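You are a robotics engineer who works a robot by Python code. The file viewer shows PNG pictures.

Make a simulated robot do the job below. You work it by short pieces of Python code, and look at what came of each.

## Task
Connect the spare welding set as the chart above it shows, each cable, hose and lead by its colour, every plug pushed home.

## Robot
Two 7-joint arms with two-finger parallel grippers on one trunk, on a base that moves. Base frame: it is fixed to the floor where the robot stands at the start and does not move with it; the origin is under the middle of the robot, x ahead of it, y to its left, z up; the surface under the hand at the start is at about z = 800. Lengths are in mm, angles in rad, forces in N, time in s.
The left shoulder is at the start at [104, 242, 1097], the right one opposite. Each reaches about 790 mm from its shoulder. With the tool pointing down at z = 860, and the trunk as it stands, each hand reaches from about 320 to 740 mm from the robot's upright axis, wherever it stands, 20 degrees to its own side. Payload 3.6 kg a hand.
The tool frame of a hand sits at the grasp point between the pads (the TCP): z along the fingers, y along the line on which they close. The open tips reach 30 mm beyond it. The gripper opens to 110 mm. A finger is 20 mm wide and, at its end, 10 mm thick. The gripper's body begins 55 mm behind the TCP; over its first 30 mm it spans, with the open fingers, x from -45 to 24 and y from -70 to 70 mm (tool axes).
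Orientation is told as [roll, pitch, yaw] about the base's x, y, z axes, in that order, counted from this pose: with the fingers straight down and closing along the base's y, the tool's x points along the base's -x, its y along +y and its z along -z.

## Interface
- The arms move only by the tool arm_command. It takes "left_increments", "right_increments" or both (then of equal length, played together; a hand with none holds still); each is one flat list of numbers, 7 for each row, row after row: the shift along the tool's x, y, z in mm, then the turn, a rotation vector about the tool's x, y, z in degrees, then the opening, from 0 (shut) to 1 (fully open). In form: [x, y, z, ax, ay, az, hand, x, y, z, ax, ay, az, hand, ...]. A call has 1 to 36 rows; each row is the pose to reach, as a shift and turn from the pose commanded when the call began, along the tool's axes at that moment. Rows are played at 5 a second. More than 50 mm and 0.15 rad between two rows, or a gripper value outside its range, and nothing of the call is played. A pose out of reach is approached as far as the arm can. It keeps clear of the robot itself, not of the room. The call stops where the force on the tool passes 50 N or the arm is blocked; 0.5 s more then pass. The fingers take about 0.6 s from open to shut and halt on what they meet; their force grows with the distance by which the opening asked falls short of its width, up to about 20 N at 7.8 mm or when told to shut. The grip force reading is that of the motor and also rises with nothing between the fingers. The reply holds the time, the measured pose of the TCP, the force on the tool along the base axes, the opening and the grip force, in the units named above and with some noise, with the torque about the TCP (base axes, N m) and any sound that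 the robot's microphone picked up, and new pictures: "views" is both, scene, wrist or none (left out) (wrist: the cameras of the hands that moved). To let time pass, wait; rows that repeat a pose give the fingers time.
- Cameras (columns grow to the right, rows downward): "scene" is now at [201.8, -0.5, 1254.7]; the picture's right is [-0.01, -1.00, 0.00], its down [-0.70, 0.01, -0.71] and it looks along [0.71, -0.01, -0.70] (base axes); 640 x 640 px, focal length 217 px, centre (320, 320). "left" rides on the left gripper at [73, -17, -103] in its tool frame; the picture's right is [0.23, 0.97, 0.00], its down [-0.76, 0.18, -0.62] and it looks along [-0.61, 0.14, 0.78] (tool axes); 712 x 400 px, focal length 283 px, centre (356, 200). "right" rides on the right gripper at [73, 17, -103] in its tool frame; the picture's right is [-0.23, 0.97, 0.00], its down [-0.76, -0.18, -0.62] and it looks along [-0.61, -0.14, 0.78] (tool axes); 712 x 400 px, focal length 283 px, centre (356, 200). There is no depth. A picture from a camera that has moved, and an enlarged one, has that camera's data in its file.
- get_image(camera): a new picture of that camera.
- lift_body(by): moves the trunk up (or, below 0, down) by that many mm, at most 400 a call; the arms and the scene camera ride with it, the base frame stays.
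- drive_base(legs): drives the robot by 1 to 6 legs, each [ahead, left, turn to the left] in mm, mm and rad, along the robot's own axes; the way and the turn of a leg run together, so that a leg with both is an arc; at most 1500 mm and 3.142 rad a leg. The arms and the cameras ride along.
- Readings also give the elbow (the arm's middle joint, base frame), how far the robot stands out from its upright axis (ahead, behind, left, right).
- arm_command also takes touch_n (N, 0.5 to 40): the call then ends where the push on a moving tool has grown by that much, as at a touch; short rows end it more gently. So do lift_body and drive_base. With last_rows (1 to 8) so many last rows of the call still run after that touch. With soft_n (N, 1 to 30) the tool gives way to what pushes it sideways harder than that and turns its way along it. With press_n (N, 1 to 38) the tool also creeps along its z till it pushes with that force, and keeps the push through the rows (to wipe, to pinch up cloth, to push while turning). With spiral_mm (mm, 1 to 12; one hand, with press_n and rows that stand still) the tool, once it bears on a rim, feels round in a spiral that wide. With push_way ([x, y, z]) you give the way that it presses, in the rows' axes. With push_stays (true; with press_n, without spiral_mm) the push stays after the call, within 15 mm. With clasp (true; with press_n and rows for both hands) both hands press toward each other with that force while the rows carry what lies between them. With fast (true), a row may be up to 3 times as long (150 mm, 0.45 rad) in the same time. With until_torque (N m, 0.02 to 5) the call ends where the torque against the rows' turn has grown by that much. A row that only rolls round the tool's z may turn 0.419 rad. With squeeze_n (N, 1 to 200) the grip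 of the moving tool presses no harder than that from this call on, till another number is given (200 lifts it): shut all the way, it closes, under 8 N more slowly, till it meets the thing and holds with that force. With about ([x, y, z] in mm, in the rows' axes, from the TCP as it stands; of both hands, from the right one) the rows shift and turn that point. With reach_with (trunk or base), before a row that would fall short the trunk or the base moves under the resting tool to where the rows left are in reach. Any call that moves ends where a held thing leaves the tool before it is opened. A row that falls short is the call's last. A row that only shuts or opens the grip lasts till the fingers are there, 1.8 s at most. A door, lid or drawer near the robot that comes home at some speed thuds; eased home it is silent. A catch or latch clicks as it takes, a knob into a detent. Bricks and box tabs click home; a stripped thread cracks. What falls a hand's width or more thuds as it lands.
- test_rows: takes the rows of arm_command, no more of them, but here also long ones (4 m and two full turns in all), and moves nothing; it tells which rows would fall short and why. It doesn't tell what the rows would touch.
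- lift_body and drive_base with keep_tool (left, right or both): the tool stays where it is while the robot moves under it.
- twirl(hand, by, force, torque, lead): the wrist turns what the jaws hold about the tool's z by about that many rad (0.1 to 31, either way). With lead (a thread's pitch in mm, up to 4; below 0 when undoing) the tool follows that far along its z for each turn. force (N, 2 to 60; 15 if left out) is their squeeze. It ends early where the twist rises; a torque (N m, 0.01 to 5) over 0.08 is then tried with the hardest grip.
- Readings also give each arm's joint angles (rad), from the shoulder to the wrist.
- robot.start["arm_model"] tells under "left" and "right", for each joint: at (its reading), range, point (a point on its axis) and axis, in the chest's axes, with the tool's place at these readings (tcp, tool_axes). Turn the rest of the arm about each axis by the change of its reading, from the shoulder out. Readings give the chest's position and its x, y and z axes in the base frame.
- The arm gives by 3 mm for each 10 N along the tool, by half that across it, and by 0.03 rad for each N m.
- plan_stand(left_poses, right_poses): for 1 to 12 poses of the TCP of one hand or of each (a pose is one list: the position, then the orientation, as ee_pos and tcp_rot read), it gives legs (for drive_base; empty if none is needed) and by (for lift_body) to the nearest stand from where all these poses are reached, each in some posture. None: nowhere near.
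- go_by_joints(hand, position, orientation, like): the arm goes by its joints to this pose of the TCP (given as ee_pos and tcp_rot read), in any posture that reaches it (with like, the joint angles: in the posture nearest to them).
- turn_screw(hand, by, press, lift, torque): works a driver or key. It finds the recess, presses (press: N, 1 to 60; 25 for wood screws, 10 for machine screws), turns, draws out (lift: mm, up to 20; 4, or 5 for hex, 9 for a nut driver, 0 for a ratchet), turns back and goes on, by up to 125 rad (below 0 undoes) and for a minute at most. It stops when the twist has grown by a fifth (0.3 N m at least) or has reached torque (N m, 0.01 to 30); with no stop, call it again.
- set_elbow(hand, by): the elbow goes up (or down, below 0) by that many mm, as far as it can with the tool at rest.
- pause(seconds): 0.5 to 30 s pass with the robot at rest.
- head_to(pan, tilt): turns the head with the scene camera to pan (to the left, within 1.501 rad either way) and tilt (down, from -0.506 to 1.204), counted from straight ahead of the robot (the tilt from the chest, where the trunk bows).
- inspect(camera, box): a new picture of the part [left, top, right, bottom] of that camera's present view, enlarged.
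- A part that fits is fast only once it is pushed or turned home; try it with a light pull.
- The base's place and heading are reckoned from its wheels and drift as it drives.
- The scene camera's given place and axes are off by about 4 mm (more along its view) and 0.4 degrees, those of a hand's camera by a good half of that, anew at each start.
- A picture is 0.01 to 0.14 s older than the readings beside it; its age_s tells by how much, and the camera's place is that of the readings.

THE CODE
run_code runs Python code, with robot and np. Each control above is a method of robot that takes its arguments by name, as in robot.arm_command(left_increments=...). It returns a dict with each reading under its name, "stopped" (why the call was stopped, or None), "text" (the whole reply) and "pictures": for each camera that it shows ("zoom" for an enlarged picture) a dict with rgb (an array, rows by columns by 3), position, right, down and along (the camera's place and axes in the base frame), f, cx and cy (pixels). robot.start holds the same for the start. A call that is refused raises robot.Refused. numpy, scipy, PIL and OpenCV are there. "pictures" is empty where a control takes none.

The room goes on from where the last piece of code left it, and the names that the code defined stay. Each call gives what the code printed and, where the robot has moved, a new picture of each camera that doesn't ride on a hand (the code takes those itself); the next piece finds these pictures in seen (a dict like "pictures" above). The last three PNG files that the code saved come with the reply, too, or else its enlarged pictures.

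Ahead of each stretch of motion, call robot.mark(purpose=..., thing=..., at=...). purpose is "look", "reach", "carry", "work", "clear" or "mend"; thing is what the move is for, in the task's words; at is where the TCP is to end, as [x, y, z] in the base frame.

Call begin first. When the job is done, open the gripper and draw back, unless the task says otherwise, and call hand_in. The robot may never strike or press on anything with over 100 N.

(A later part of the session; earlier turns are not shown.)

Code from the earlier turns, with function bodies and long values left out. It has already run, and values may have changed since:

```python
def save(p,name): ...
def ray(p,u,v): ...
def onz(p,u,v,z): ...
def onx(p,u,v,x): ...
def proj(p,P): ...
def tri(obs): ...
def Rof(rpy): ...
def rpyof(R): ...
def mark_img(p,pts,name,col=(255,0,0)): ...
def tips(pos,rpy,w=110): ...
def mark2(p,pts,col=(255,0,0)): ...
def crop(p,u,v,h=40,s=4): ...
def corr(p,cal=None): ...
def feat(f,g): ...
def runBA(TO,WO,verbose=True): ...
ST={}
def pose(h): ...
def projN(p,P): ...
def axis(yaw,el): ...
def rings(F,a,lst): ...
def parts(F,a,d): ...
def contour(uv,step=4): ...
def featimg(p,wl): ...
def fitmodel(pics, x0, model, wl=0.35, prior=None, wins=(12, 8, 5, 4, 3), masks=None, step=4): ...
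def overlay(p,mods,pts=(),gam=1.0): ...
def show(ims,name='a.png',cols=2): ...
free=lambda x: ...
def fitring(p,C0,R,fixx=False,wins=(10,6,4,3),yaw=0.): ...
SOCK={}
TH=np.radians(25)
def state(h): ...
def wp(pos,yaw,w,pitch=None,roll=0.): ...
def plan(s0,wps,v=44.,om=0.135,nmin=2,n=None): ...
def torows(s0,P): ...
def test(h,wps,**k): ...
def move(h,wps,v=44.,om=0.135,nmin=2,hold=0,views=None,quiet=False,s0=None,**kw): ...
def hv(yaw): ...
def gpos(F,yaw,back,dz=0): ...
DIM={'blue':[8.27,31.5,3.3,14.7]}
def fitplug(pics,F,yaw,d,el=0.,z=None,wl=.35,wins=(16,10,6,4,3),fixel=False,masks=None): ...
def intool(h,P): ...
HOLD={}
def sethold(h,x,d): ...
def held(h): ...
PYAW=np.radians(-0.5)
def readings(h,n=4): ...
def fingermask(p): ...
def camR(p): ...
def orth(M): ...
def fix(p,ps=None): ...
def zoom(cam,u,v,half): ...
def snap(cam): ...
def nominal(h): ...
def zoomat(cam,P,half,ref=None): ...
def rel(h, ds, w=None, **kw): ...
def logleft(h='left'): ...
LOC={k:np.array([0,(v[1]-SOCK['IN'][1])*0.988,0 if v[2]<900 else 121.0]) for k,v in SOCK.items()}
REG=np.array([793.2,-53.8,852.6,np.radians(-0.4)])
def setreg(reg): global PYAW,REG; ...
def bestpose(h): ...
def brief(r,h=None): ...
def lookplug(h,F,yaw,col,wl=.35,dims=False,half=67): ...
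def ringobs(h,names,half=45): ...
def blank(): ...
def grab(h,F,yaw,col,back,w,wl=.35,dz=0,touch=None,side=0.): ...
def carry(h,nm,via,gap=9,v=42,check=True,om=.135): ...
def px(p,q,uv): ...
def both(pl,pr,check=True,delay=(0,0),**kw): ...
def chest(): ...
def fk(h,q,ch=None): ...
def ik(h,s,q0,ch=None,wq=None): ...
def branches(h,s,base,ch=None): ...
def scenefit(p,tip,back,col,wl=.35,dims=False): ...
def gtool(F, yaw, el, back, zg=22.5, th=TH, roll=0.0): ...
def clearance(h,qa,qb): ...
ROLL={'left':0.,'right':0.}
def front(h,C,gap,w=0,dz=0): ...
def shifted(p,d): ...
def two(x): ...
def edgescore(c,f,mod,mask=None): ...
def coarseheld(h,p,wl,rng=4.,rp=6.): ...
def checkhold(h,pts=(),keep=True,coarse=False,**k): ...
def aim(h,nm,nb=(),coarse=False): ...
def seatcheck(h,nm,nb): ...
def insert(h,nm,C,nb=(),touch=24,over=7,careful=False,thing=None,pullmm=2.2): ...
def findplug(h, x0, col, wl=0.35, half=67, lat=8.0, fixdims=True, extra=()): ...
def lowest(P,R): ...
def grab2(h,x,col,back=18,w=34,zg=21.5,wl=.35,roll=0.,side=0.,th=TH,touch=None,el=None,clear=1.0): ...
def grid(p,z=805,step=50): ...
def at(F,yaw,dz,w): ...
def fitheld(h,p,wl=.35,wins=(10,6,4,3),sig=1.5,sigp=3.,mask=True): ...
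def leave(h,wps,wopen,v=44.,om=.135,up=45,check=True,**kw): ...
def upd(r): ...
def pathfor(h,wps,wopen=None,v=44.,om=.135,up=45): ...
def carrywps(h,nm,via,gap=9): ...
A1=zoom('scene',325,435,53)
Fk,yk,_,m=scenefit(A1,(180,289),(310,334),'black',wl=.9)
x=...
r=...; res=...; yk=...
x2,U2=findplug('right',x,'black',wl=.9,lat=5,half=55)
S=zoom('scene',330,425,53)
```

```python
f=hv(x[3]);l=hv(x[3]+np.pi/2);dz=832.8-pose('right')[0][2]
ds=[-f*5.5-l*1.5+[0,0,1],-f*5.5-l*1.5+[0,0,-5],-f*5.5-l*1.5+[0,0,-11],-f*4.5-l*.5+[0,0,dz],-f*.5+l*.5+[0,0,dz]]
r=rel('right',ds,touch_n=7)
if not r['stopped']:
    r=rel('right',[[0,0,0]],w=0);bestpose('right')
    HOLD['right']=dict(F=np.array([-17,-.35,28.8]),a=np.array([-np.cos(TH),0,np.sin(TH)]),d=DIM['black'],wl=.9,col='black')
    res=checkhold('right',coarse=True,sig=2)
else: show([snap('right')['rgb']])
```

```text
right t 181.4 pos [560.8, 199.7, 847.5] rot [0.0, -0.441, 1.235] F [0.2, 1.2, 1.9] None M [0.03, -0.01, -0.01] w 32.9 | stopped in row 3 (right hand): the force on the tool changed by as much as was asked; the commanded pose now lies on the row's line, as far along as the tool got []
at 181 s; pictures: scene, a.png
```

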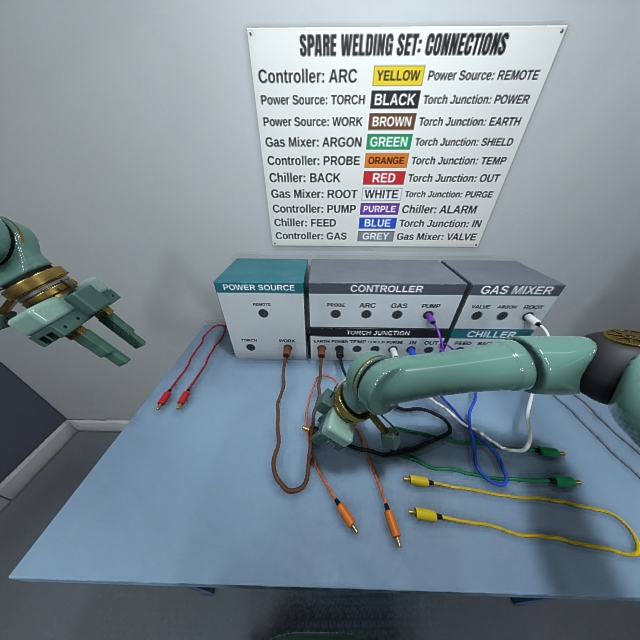

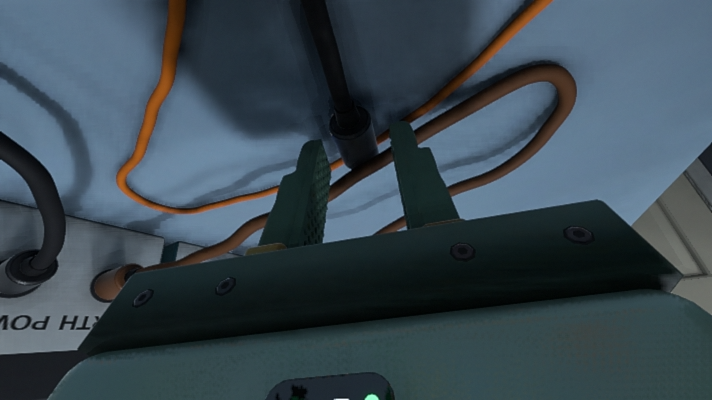

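```python
x2,U2=findplug('right',x,'black',wl=.9,lat=6,half=55);print(intool('right',x2[:3]))
S=zoom('scene',330,425,53)
show([overlay(U2,[],gam=.55)],'a.png');save(S,'b.png')
c=corr(U2)
```

```text
plug [572.6 229.7 814.2] [70.9  0.6] 0.54 114
[-14.8  -1.7  44.4]
at 181 s; pictures: a.png, b.png
```

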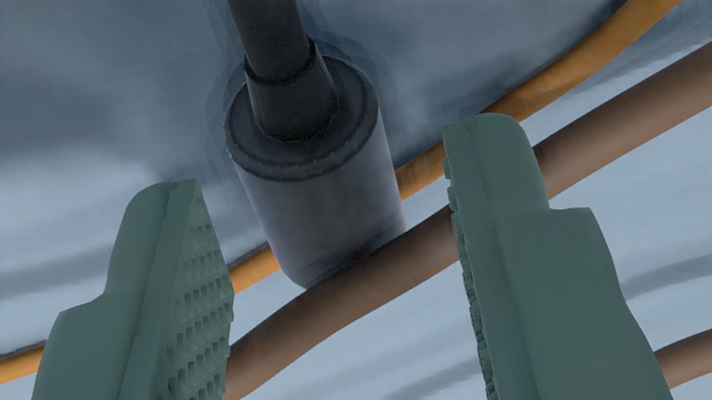

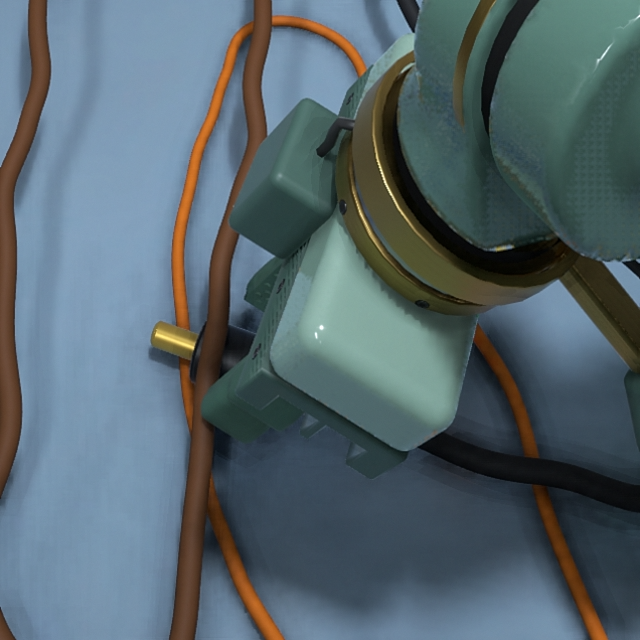

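```python
robot.mark(purpose='mend',thing='black cable plug, under the brown cable',at=[563,203,833])
f=hv(x2[3]);l=hv(x2[3]+np.pi/2);dz=833.0-pose('right')[0][2];c_=-l*1.5
ds=[[0,0,8],[0,0,14]-f*4,[0,0,13]-f*14+c_,[0,0,4]-f*16+c_,[0,0,-4]-f*16+c_,[0,0,-10]-f*16+c_,[0,0,dz]-f*13+c_,[0,0,dz]-f*7+c_,[0,0,dz]-f*1+c_,[0,0,dz]+f*4.5+c_]
r=rel('right',ds,touch_n=7)
x2,U2=findplug('right',x2,'black',wl=.9,lat=6,half=55);print(intool('right',x2[:3]))
```

```text
right t 184.7 pos [563.5, 204.4, 832.9] rot [0.002, -0.439, 1.236] F [-0.4, -1.3, 0.1] None M [0.03, 0.02, 0.03] w 32.9 | None []
plug [572.1 235.9 814.4] [74.  -0.8] 0.43 108
[-21.5   2.7  30.1]
at 185 s; pictures: scene, a.png
```

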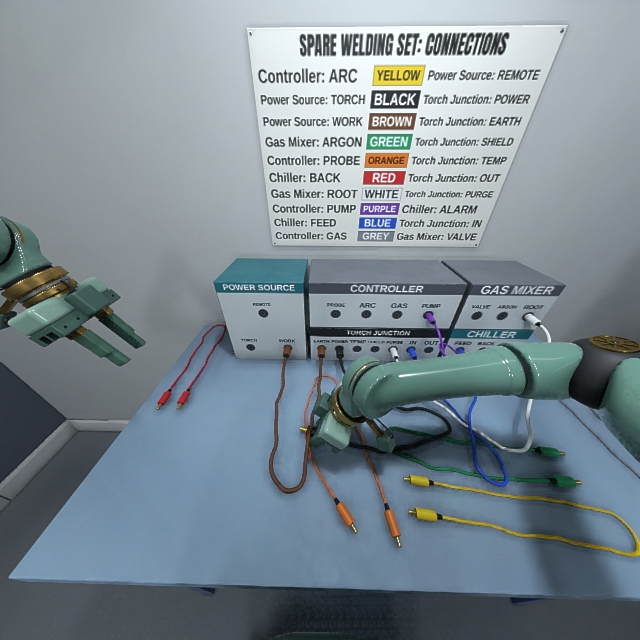

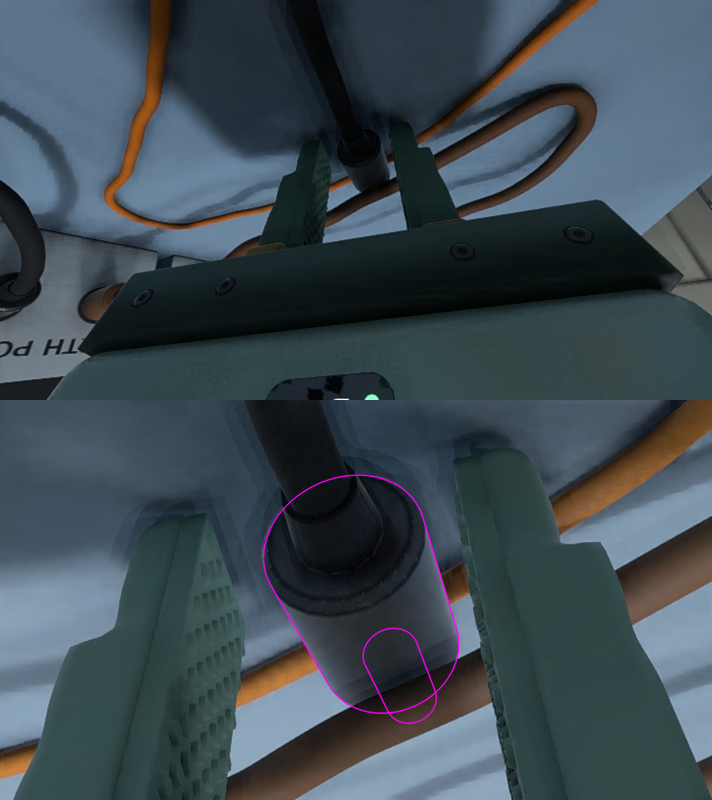

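```python
f=hv(x2[3]);l=hv(x2[3]+np.pi/2)
r=rel('right',[f*3.5+l*2-[0,0,.5],f*3.5+l*2-[0,0,.5]],w=[32,0]);bestpose('right')
HOLD['right']=dict(F=np.array([-19,-.35,29.3]),a=np.array([-np.cos(TH),0,np.sin(TH)]),d=DIM['black'],wl=.9,col='black')
if abs(ST['right_grip_width']-20.5)<1:
    robot.mark(purpose='carry',thing='second black cable plug to Power Source TORCH',at=front('right',SOCK['TORCH'],9)[:3].tolist())
    s0=state('right');yk=s0[5];b=s0[:3]-hv(yk)*36+[0,0,4]
    r=move('right',[wp(b,yk,0),wp(b-hv(yk)*6+[0,0,45],yk,0),wp([565,200,945],yk-.1,0)],v=26)
    res=checkhold('right',coarse=True,sig=2)
    print(robot.plan_stand(right_poses=[[float(v) for v in front('right',SOCK['TORCH'],-25)[:6]]]))
```

```text
right t 185.4 pos [561.5, 207.7, 831.7] rot [0.002, -0.439, 1.236] F [-0.8, 0.7, -0.3] None M [-0.04, 0.04, -0.01] w 20.3 | None []
right t 187.3 pos [565.1, 199.7, 946.0] rot [-0.002, -0.427, 1.138] F [-0.4, 0.0, -0.7]  w 20.3 gf 20.0 q [1.96, 0.5, -1.7, 2.1, 1.8, -1.26, 0.87] elb [508.1, -157.7, 1147.8]
   rows 8 err [ 0.1 -0.3  1. ]
coarse [-20.   -0.3  29.3] 22.0
held F [-19.7  29.2] pitch 23.4 e 0.69 87
{'stopped': None, 'text': 'legs: [[0.0, 0.0, 0.524]]\nby: -100.0', 'legs': [[0.0, 0.0, 0.524]], 'by': -100.0, 'pictures': {}}
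at 187 s; pictures: scene, a.png
```

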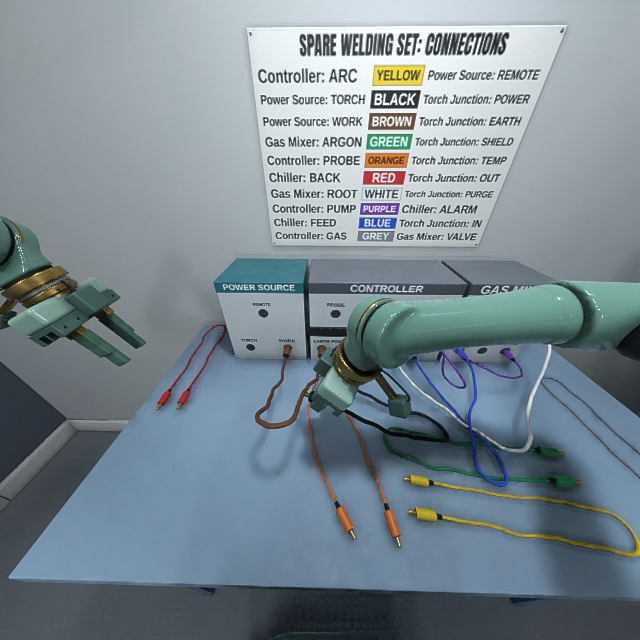

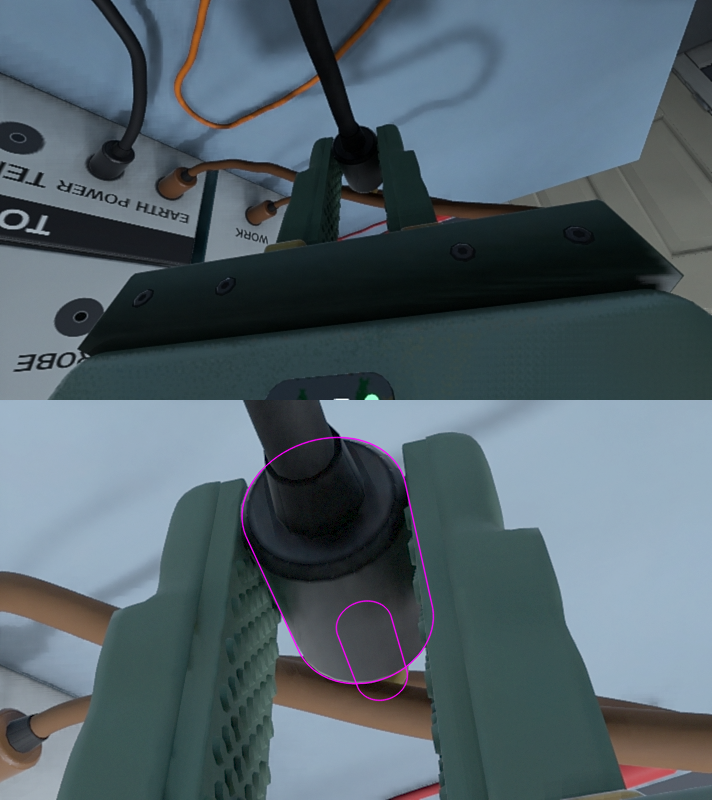

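```python
robot.mark(purpose='mend',thing='brown cable, caught on the black pin',at=[548,140,865])
r=move('right',[wp([560,185,895],yk,0,pitch=.25),wp([548,140,868],yk,0,pitch=-.2)],v=26,om=.12)
show([snap('right')['rgb']])
```

```text
right t 189.3 pos [546.5, 140.8, 866.7] rot [-0.002, 0.192, 1.233] F [-0.1, 0.6, -0.6]  w 20.2 gf 20.5 q [2.01, 0.27, -1.98, 1.88, 2.21, -1.62, 0.79] elb [526.6, -90.0, 1161.1]
   rows 8 err [-1.5  0.8 -1.3]
at 189 s; pictures: scene, a.png
```

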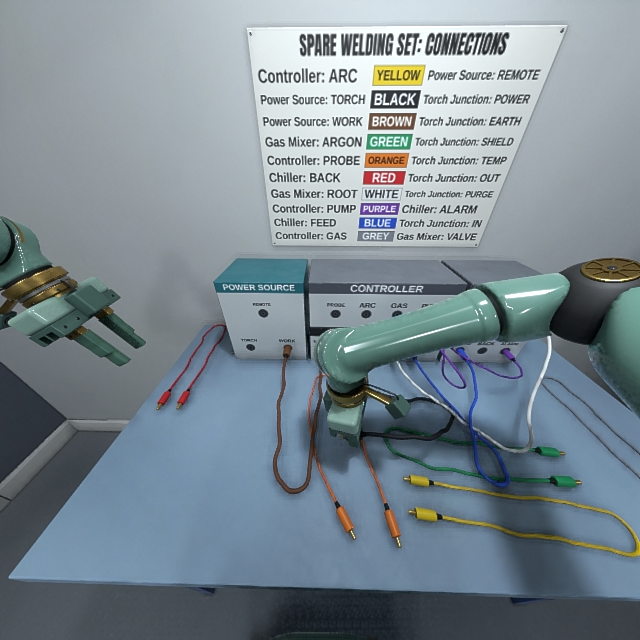

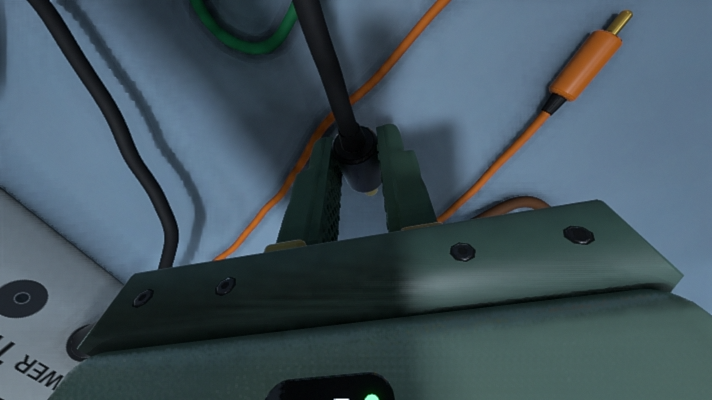

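```python
S=snap('scene');print('wall foot',onz(corr(S),72,430,0),onz(corr(S),3,500,0))
robot.mark(purpose='carry',thing='second black cable plug to Power Source TORCH',at=front('right',SOCK['TORCH'],9)[:3].tolist())
r=move('right',[wp([555,150,915],yk,0,pitch=.1),wp([600,215,975],.85,0)],v=34)
ch=chest()
for dy in(90,120,150):
    q,e=ik('right',front('right',SOCK['TORCH'],-25),ST['right_joint angles'],(ch[0]+[0,dy,0],ch[1]));print(dy,np.round(q,2).tolist(),round(e,1))
```

```text
wall foot [ 996.6 1700.6    0. ] [ 660.9 1705.5    0. ]
right t 191.9 pos [599.3, 216.7, 973.8] rot [0.0, -0.433, 0.852] F [-0.1, 1.1, -0.1]  w 20.2 gf 19.8 q [2.08, 0.4, -1.74, 1.97, 1.84, -1.29, 1.14] elb [508.2, -127.1, 1183.6]
   rows 8 err [-0.7  1.7 -1.2]
90 [1.67, -0.39, -1.58, 0.51, 1.55, -1.47, 1.42] 4.7
120 [1.76, -0.28, -1.81, 0.7, 1.77, -1.4, 1.48] 0.0
150 [1.79, -0.15, -1.82, 0.89, 1.75, -1.39, 1.54] 0.0
at 192 s; pictures: scene
```

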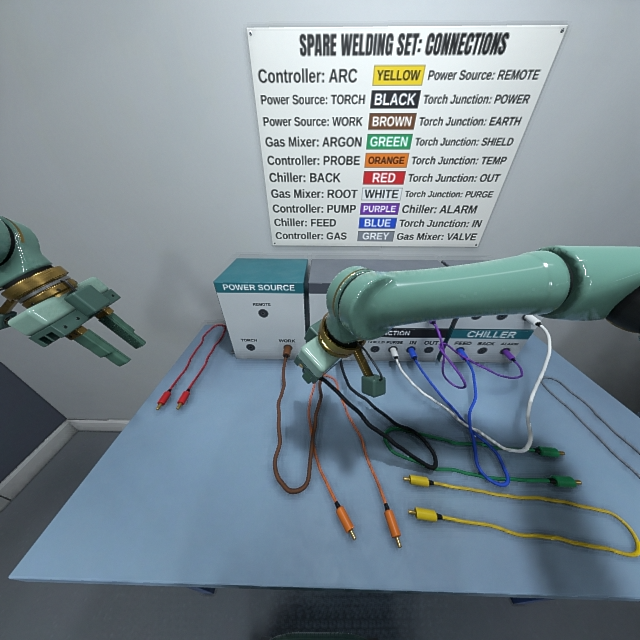

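```python
def register(names,verbose=True):
    S=snap('scene');A=[];B=[]
    for nm in names:
        p=shifted(zoomat('scene',SOCK[nm],53,S),SB2)
        x,e,n=fitring(p,SOCK[nm],13.1,wins=(25,12,6,4,3),yaw=PYAW)
        if x is None or n<55 or e>.2: print(nm,'-');continue
        A.append(SOCK[nm]);B.append(x[:3])
        if verbose: print(nm,x[:3]-SOCK[nm],round(e,2),n)
    return np.array(A),np.array(B)
SB2=np.array([0,-2,-1.3])
print('before');_=register(['REMOTE','TORCH','VALVE','ARGON'])
r=upd(robot.drive_base(legs=[[0,140,0]]));brief(r,'right');print(r['robot x, y, heading'])
print('after');_=register(['REMOTE','TORCH','VALVE','ARGON','GAS','ARC'])
```

```text
before
REMOTE [-1.7 -0.4  0.1] 0.04 72
TORCH [-2.2 -0.5  2.2] 0.05 72
VALVE -
ARGON -
right t 193.7 pos [599.5, 359.0, 974.7] rot [0.0, -0.432, 0.854] F [0.0, 0.9, -0.9]  w 20.2 gf 19.6 q [2.08, 0.4, -1.74, 1.98, 1.84, -1.29, 1.15] elb [511.3, 14.9, 1184.6]
[123.0, 345.8, 0.007]
after
REMOTE [-1.4  3.4  0.1] 0.04 72
TORCH [0.4 4.  0.2] 0.06 57
VALVE -
ARGON -
GAS -
ARC -
at 194 s; pictures: scene, 585_zoom.png, 586_zoom.png, 587_zoom.png
```

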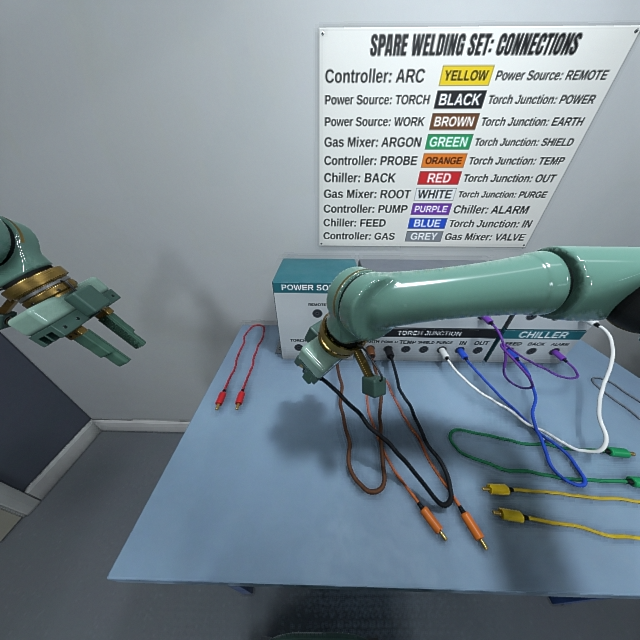

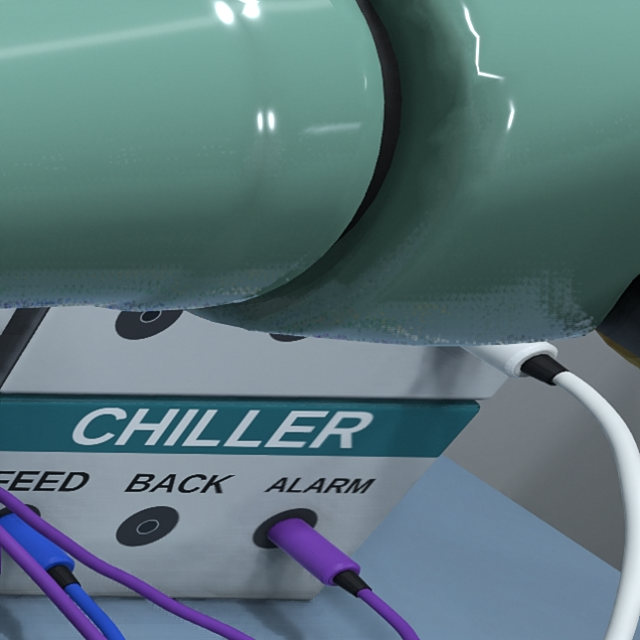

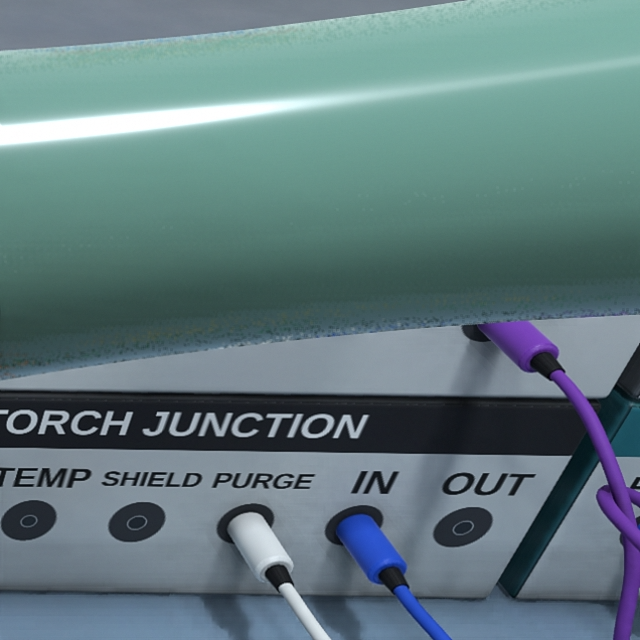

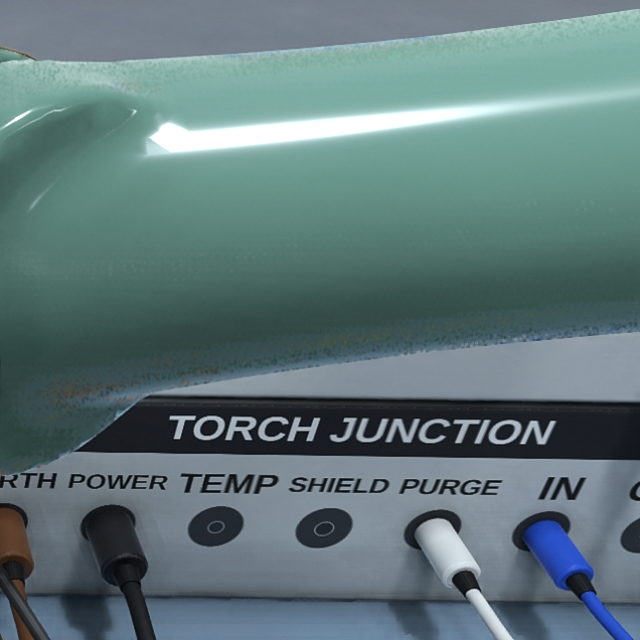

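```python
LOC['TORCH'][1]+=1.6
setreg(REG+[0.8,4.0,0,0])
r=carry('right','TORCH',[wp([665,405,925],.3,0)],v=36)
if r: C,ok=aim('right','TORCH',[])
```

```text
right t 196.6 pos [742.5, 420.6, 871.4] rot [0.003, -0.409, -0.006] F [-0.7, 0.3, -1.1]  w 20.3 gf 20.3 q [1.87, -0.13, -1.93, 1.06, 1.8, -1.35, 1.68] elb [526.7, 177.0, 1119.4]
   rows 9 err [ 1.9  0.2 -0.2]
held F [-19.3  29.4] pitch 25.7 e 0.8 91
TORCH ring [796.4 417.7 852. ] 0.11 34 | from neighbours [797.3 419.6 852.6] | map [797.3 419.6 852.6] | tip [789.6 420.1 851.5]
  use [796.4 417.7 852. ] tip->hole [ 6.7 -2.4  0.5] OK
at 197 s; pictures: scene, a.png
```

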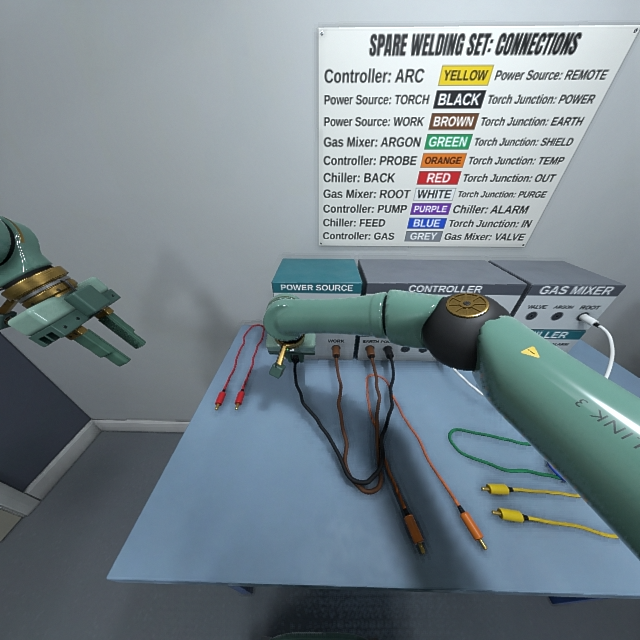

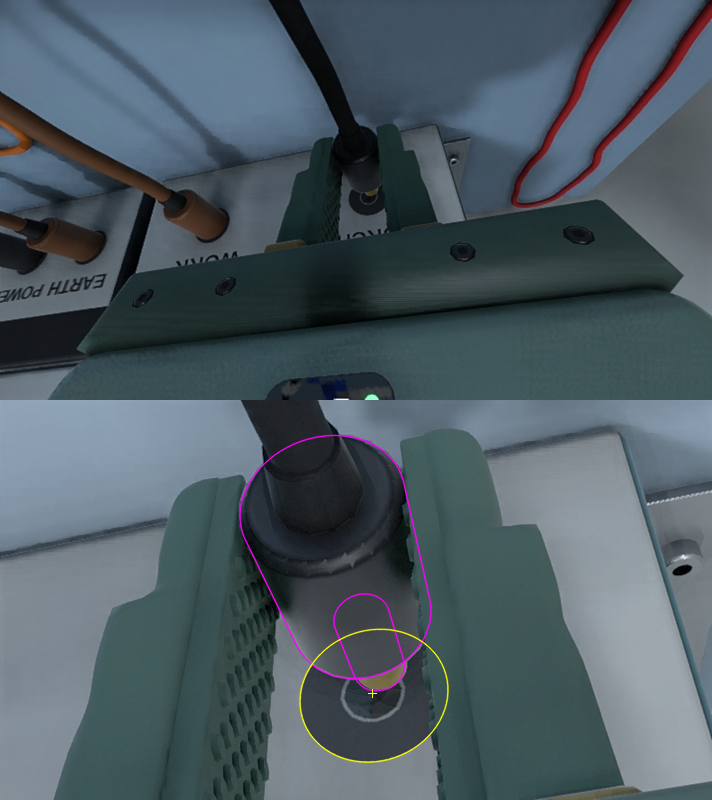

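```python
r=insert('right','TORCH',C+[0,0,.3],[],touch=28,over=8)
A1=zoom('scene',235,395,53);save(A1,'b.png')
```

```text
right t 199.2 pos [767.4, 418.9, 871.0] rot [0.0, -0.435, -0.009] F [-18.2, -6.7, -4.0]  w 20.2 gf 19.5 q [1.83, -0.18, -1.92, 0.91, 1.78, -1.34, 1.58] elb [521.0, 191.6, 1110.5]
  STOP: None ['heard: snap']
  gap to panel -0.1
right t 200.0 pos [766.8, 417.5, 870.8] rot [0.002, -0.457, -0.01] F [8.8, 0.9, 0.0] [7.93, 0.86, -1.71] M [0.0, -0.12, 0.1] w 20.2 | None []
held F [-18.8  28.6] pitch 25.8 e 0.56 90
at 200 s; pictures: scene, a.png, b.png
```

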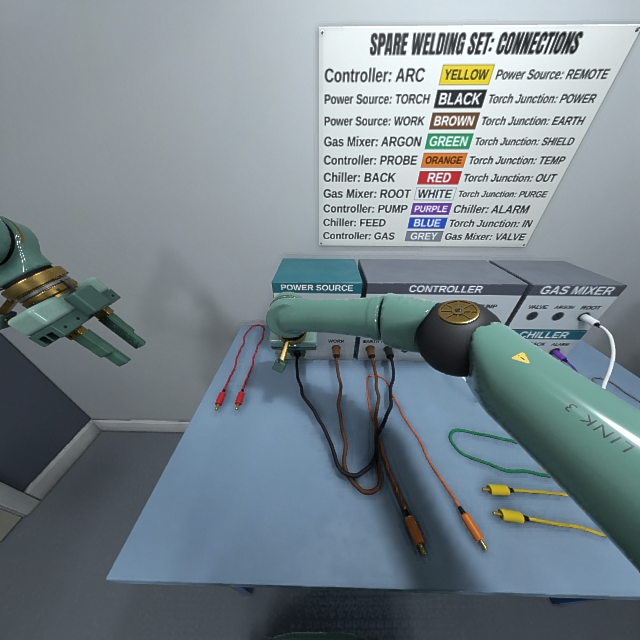

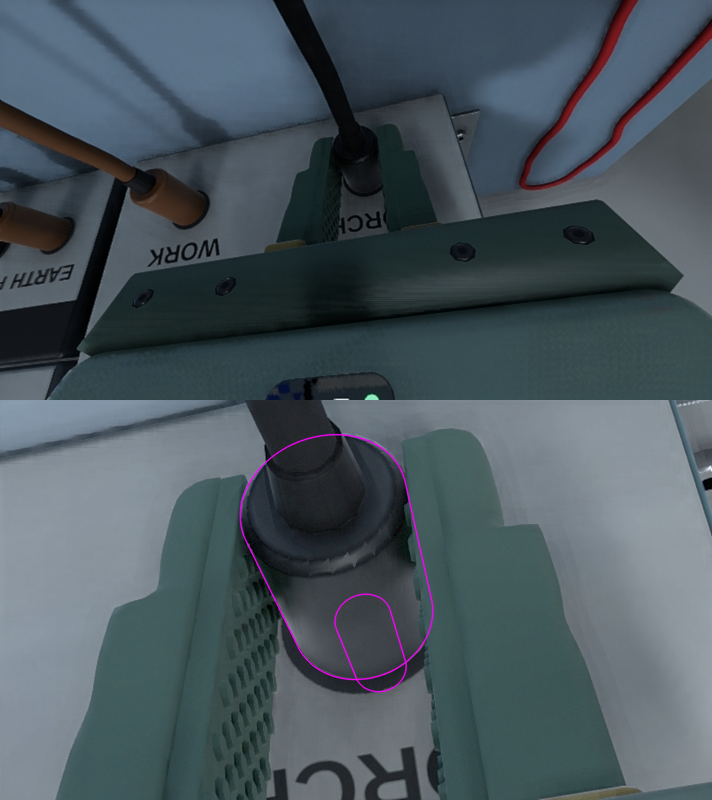

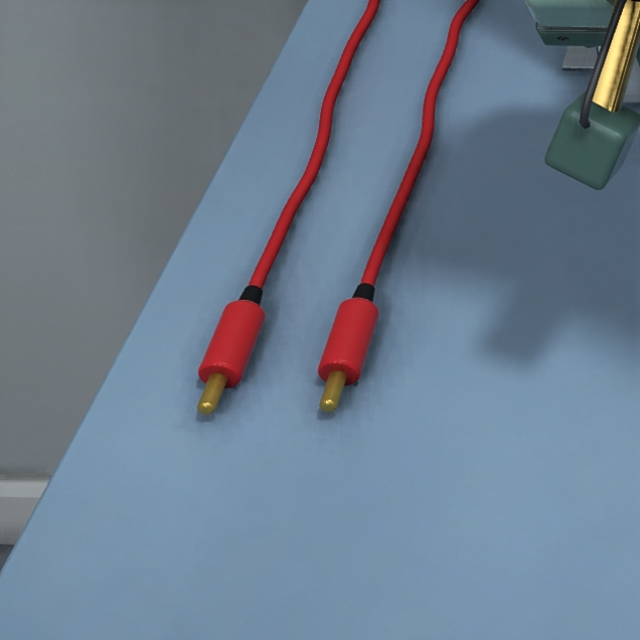

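```python
Fr,yr,d1,m1=scenefit(A1,(205,410),(248,305),'red',dims=[8.5,31.5,3.4,15])
Fr2,yr2,d2,m2=scenefit(A1,(328,407),(362,303),'red',dims=[8.5,31.5,3.4,15])
DIM['red']=[8.5,31.7,3.38,14.7]
yr=yr-2*np.pi if yr>0 else yr
robot.mark(purpose='reach',thing='red hose plug',at=gpos(Fr,yr,18).tolist())
pl=pathfor('left',[wp([630,640,960],-2.4,36),wp(gpos(Fr,yr,18,48),yr,36)])
pr=pathfor('right',[wp([660,300,1000],0,32),wp([570,60,1080],0,32)],wopen=32)
r=both(pl,pr,delay=(3,0))
if r: x,U2=findplug('left',np.r_[Fr,yr,0],'red',lat=6)
```

```text
dims [8.2, 31.67, 3.27, 14.85]
red F [632.6 602.6 811.2] yaw -177.6 e 0.02 63
dims [8.19, 31.77, 3.29, 14.76]
red F [634.4 554.6 811.2] yaw -177.6 e 0.02 61
left t 205.6 pos [658.9, 604.8, 880.8] rot [0.004, -0.436, -3.101] F [0.7, -0.8, 0.3]  w 35.7 gf 0.0 q [1.57, 0.6, -1.35, 1.23, 2.64, -2.52, -1.46] elb [482.7, 747.0, 1051.9]
right t 205.6 pos [572.0, 62.5, 1081.2] rot [-0.003, -0.429, 0.005] F [-0.4, -0.2, 0.1]  w 32.2 gf 0.0 q [2.58, 1.19, -1.89, 2.26, 2.24, -1.81, 1.62] elb [329.1, -171.5, 1201.2]
rows 17
plug [632.2 601.5 809.8] [-177.9    1. ] 0.04 112
at 206 s; pictures: scene, a.png
```

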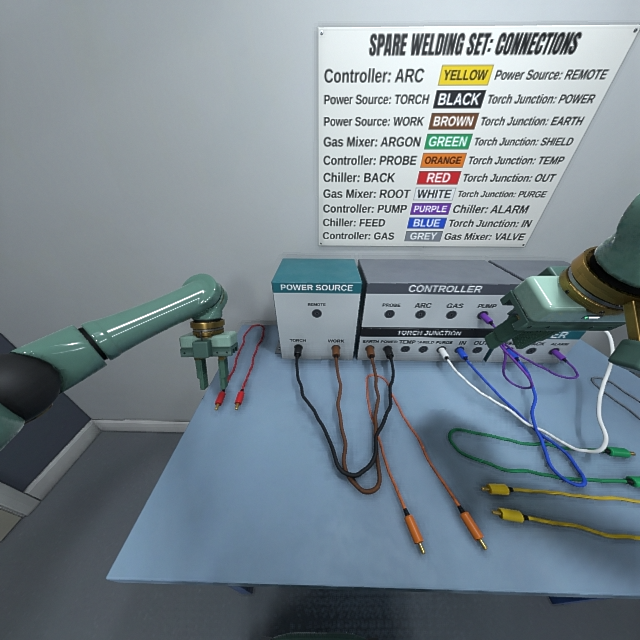

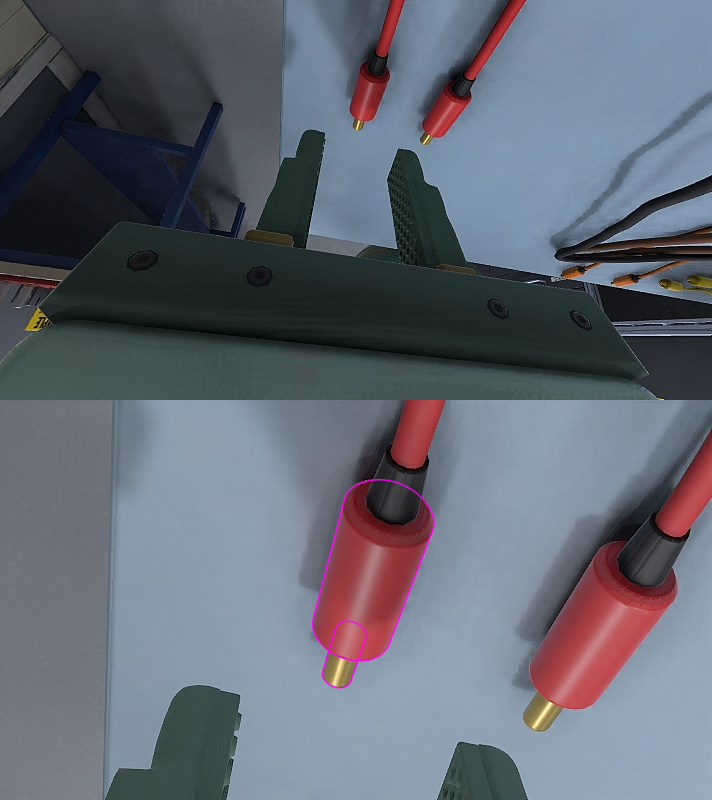

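```python
DIM['red']=[8.45,31.6,3.36,14.7]
x[:3]+=[1.0,0,1.4];x[4]=0
res=grab2('left',x,'red',back=18,w=36,zg=22.3,clear=0.3)
ch=chest();ROLL['left']=0.5
for by in(-60,-110,-160,-210):
    c_=(ch[0]+[0,by-345.8,0],ch[1])
    q,e=ik('left',front('left',SOCK['OUT'],-23),[1.7,0,-1.7,1.2,1.6,-1.5,1.6],c_);print(by,np.round(q,2).tolist(),round(e,1),fk('left',q,c_)[2][3])
```

```text
TCP [660.6 602.5 832.2] lifted 0.8
left t 207.3 pos [661.4, 602.1, 833.0] rot [-0.007, -0.439, -3.105] F [0.1, -0.9, 0.3]  w 15.8 gf 20.0 q [1.45, 0.56, -1.28, 1.17, 2.47, -2.46, -1.55] elb [486.2, 735.5, 1024.0]
expected [-16.    0.1  30.6]
coarse [-15.    0.1  30.6] 25.0
held F [-15.2  31.3] pitch 24.9 e 0.37 95
-60 [1.62, -0.39, -1.57, 0.57, 1.38, -1.87, 1.46] 16.1 [ 492.4   40.  1059. ]
-110 [1.67, -0.28, -1.72, 0.69, 1.55, -1.89, 1.51] 0.0 [ 508.8   22.8 1069. ]
-160 [1.7, -0.07, -1.72, 0.97, 1.57, -1.93, 1.6] 0.0 [ 526.    35.5 1073.6]
-210 [1.71, 0.1, -1.73, 1.16, 1.57, -1.93, 1.62] 0.0 [ 530.2   37.6 1077.6]
at 207 s; pictures: scene, a.png
```

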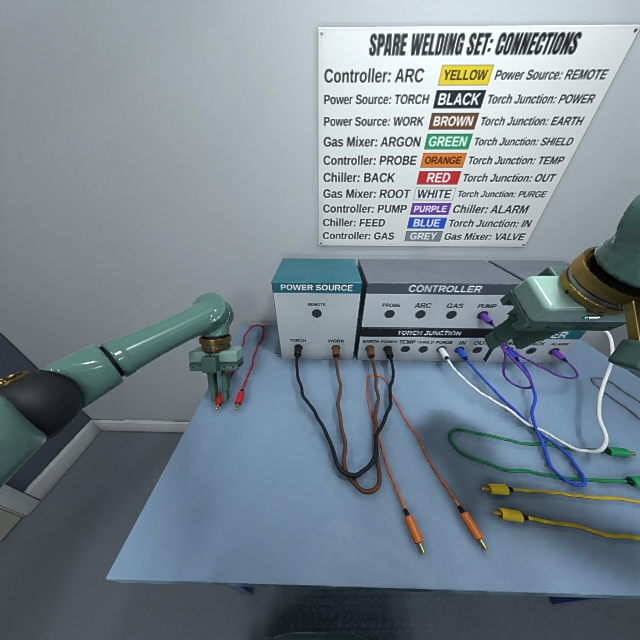

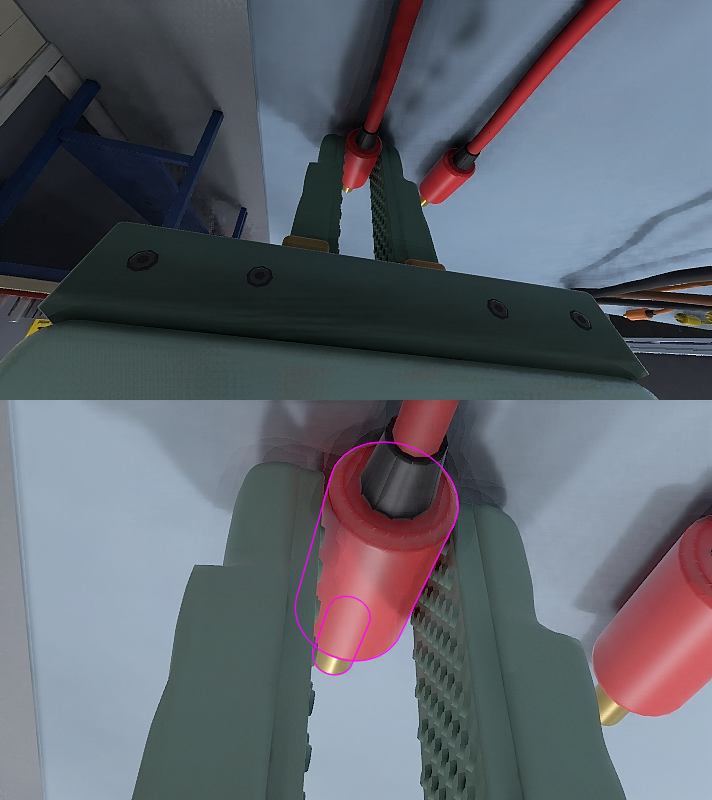

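```python
robot.mark(purpose='carry',thing='red hose plug to Torch Junction OUT',at=front('left',SOCK['OUT'],9)[:3].tolist())
wps=[wp([645,600,875],-3.1,0),wp([555,575,945],-2.8,0),wp([500,480,1030],-2.1,0)]
if 'every row' in test('left',wps,v=36)['text']: r=move('left',wps,v=36)
```

```text
12 every row is in reach
left t 210.2 pos [498.0, 480.3, 1029.1] rot [0.006, -0.437, -2.103] F [-0.3, 0.0, -0.2]  w 15.8 gf 20.2 q [1.91, 0.88, -1.36, 2.16, 2.64, -1.76, -0.24] elb [437.9, 812.6, 1136.8]
   rows 12 err [-2.   0.3 -0.9]
at 210 s; pictures: scene
```

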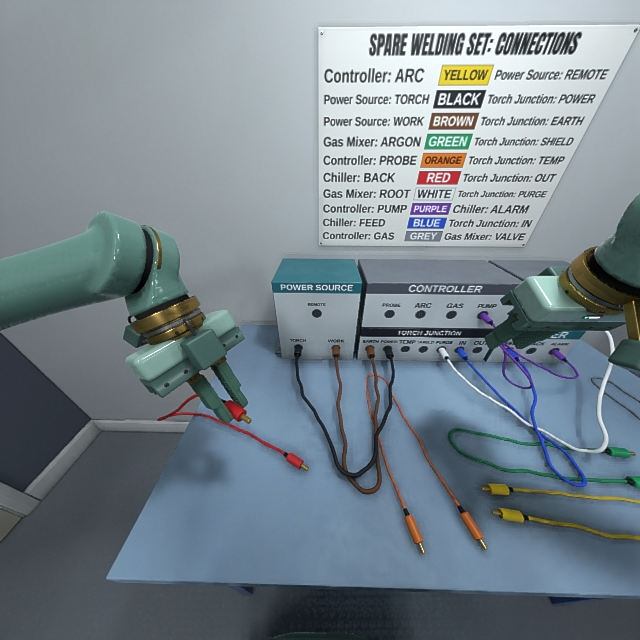

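```python
wps=[wp([530,540,1120],-1.8,0),wp([560,580,1220],-1.45,0)]
if 'every row' in test('left',wps,v=36)['text']: r=move('left',wps,v=36)
```

```text
8 left hand would fall short: row 4, 5, 6, 7, 8 (row 4: joint 5 at its end (1 is at the shoulder); short by 14.0 mm and 0.035 rad; another posture of the arm reaches the last pose; with reach_with the robot looks for a place from which the rows are in reach)
at 210 s; pictures: scene
```

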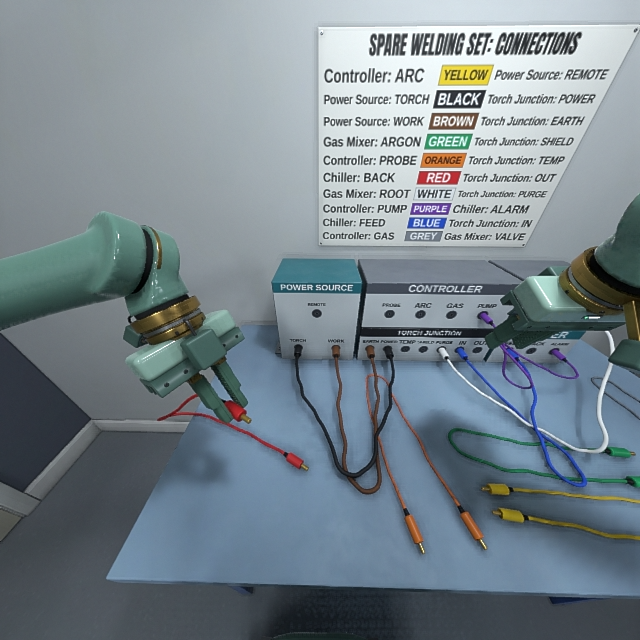

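```python
wps=[wp([530,530,1100],-1.5,0,pitch=.55),wp([570,570,1205],-.85,0,pitch=.8)]
if 'every row' in test('left',wps,v=36)['text']: r=move('left',wps,v=36)
```

```text
11 every row is in reach
left t 212.8 pos [572.7, 570.5, 1205.7] rot [-0.003, -0.798, -0.842] F [-0.1, 0.2, -0.4]  w 15.8 gf 20.1 q [2.3, 1.18, -1.31, 2.05, 2.45, -1.56, 0.64] elb [338.6, 870.1, 1181.9]
   rows 11 err [2.7 0.5 0.7]
at 213 s; pictures: scene
```

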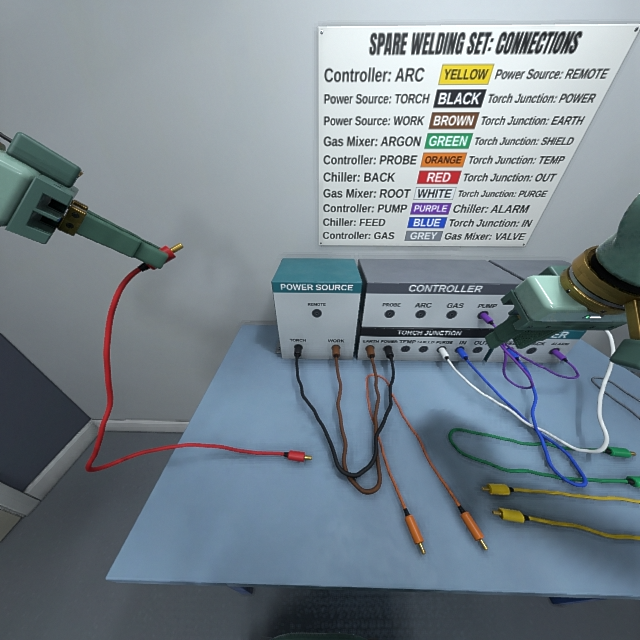

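```python
r=upd(robot.drive_base(legs=[[0,-505,-0.005]]));brief(r);print(r['robot x, y, heading'])
A,B=register(['ARC','GAS','PROBE','TEMP','SHIELD','OUT','BACK','VALVE'])
S=zoom('scene',370,370,110);show([S['rgb']])
```

```text
left t 221.2 pos [577.0, 136.3, 1206.2] rot [-0.004, -0.796, -0.844] F [0.0, 0.0, -0.6]  w 15.8 gf 20.2 q [2.3, 1.18, -1.31, 2.05, 2.45, -1.56, 0.63] elb [343.5, 435.9, 1183.1]
right t 221.2 pos [576.6, -372.0, 1081.9] rot [-0.003, -0.429, 0.005] F [0.2, 0.3, 0.0]  w 32.2 gf 0.0 q [2.58, 1.19, -1.89, 2.26, 2.24, -1.82, 1.62] elb [334.7, -607.0, 1198.7]
  STOP: stopped in leg 1: the robot was blocked (the scanner: something stands in an arm's way); the commanded pose is now the measured one []
[126.3, -88.1, 0.006]
ARC [ 0.  -6.2  0.3] 0.03 72
GAS [ 0.3 -5.9  0.3] 0.04 72
PROBE [ 0.  -6.3  0.2] 0.04 72
TEMP [-0.1 -6.4  0.9] 0.03 72
SHIELD [-1.8 -6.7  2.6] 0.05 72
OUT [-1.  -5.1  2.4] 0.09 61
BACK [ 1.6 -5.7  0.2] 0.02 72
VALVE [ 2.8 -5.3 -1. ] 0.05 72
at 221 s; pictures: scene, a.png
```

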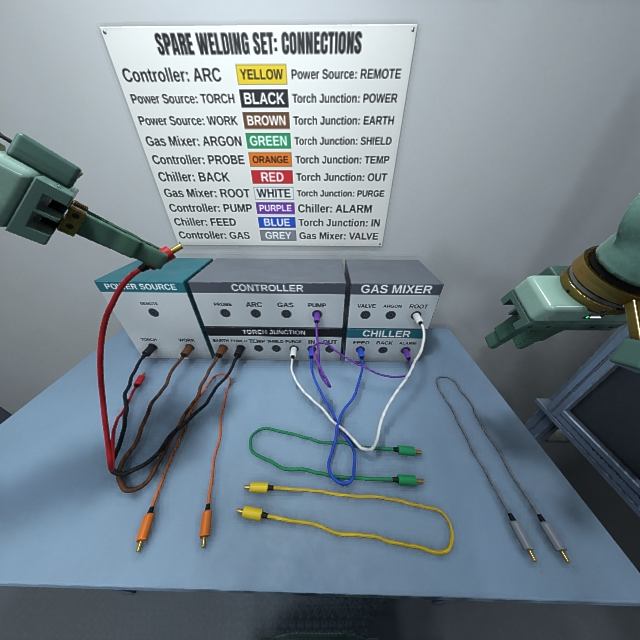

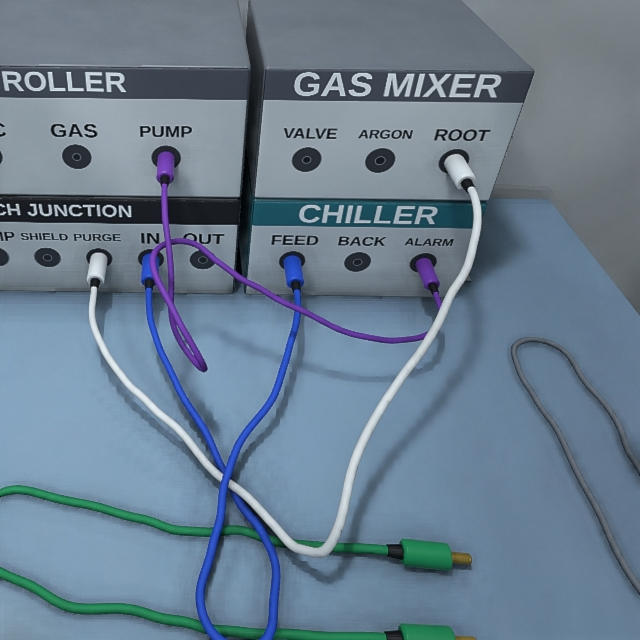

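```python
S=snap('scene')
A1=zoom('scene',140,425,80)
A2=zoom('scene',570,410,90)
R0_=snap('right');save(A1,'a.png');save(A2,'b.png');save(R0_,'c.png')
print(r['text'])
```

```text
t: 221.2
left_ee_pos: [577.0, 136.3, 1206.2]
left_tcp_rot: [-0.004, -0.796, -0.844]
left_contact_force: [0.0, 0.0, -0.6]
left_moment: [0.0, -0.04, -0.02]
left_grip_width: 15.8
left_grip_force: 20.2
left_joint angles: [2.297, 1.183, -1.309, 2.054, 2.452, -1.557, 0.634]
left_elbow: [343.5, 435.9, 1183.1]
right_ee_pos: [576.6, -372.0, 1081.9]
right_tcp_rot: [-0.003, -0.429, 0.005]
right_contact_force: [0.2, 0.3, 0.0]
right_moment: [-0.07, -0.01, 0.0]
right_grip_width: 32.2
right_grip_force: 0.0
right_joint angles: [2.58, 1.19, -1.892, 2.257, 2.243, -1.815, 1.616]
right_elbow: [334.7, -607.0, 1198.7]
trunk travel left (down, up): [-224.0, 539.0]
robot x, y, heading: [126.3, -88.1, 0.006]
stands out: [486.0, 310.0, 590.0, 589.0]
chest position: [206.3, -85.4, 1110.7]
chest axes: [[0.9744, 0.0097, -0.2247], [-0.0099, 1.0, 0.0], [0.2246, 0.0023, 0.9744]]
head pan, tilt: [0.0, 0.602]
stops so far: 1
stopped in leg 1: the robot was blocked (the scanner: something stands in an arm's way); the commanded pose is now the measured one
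at 221 s; pictures: a.png, b.png, c.png
```

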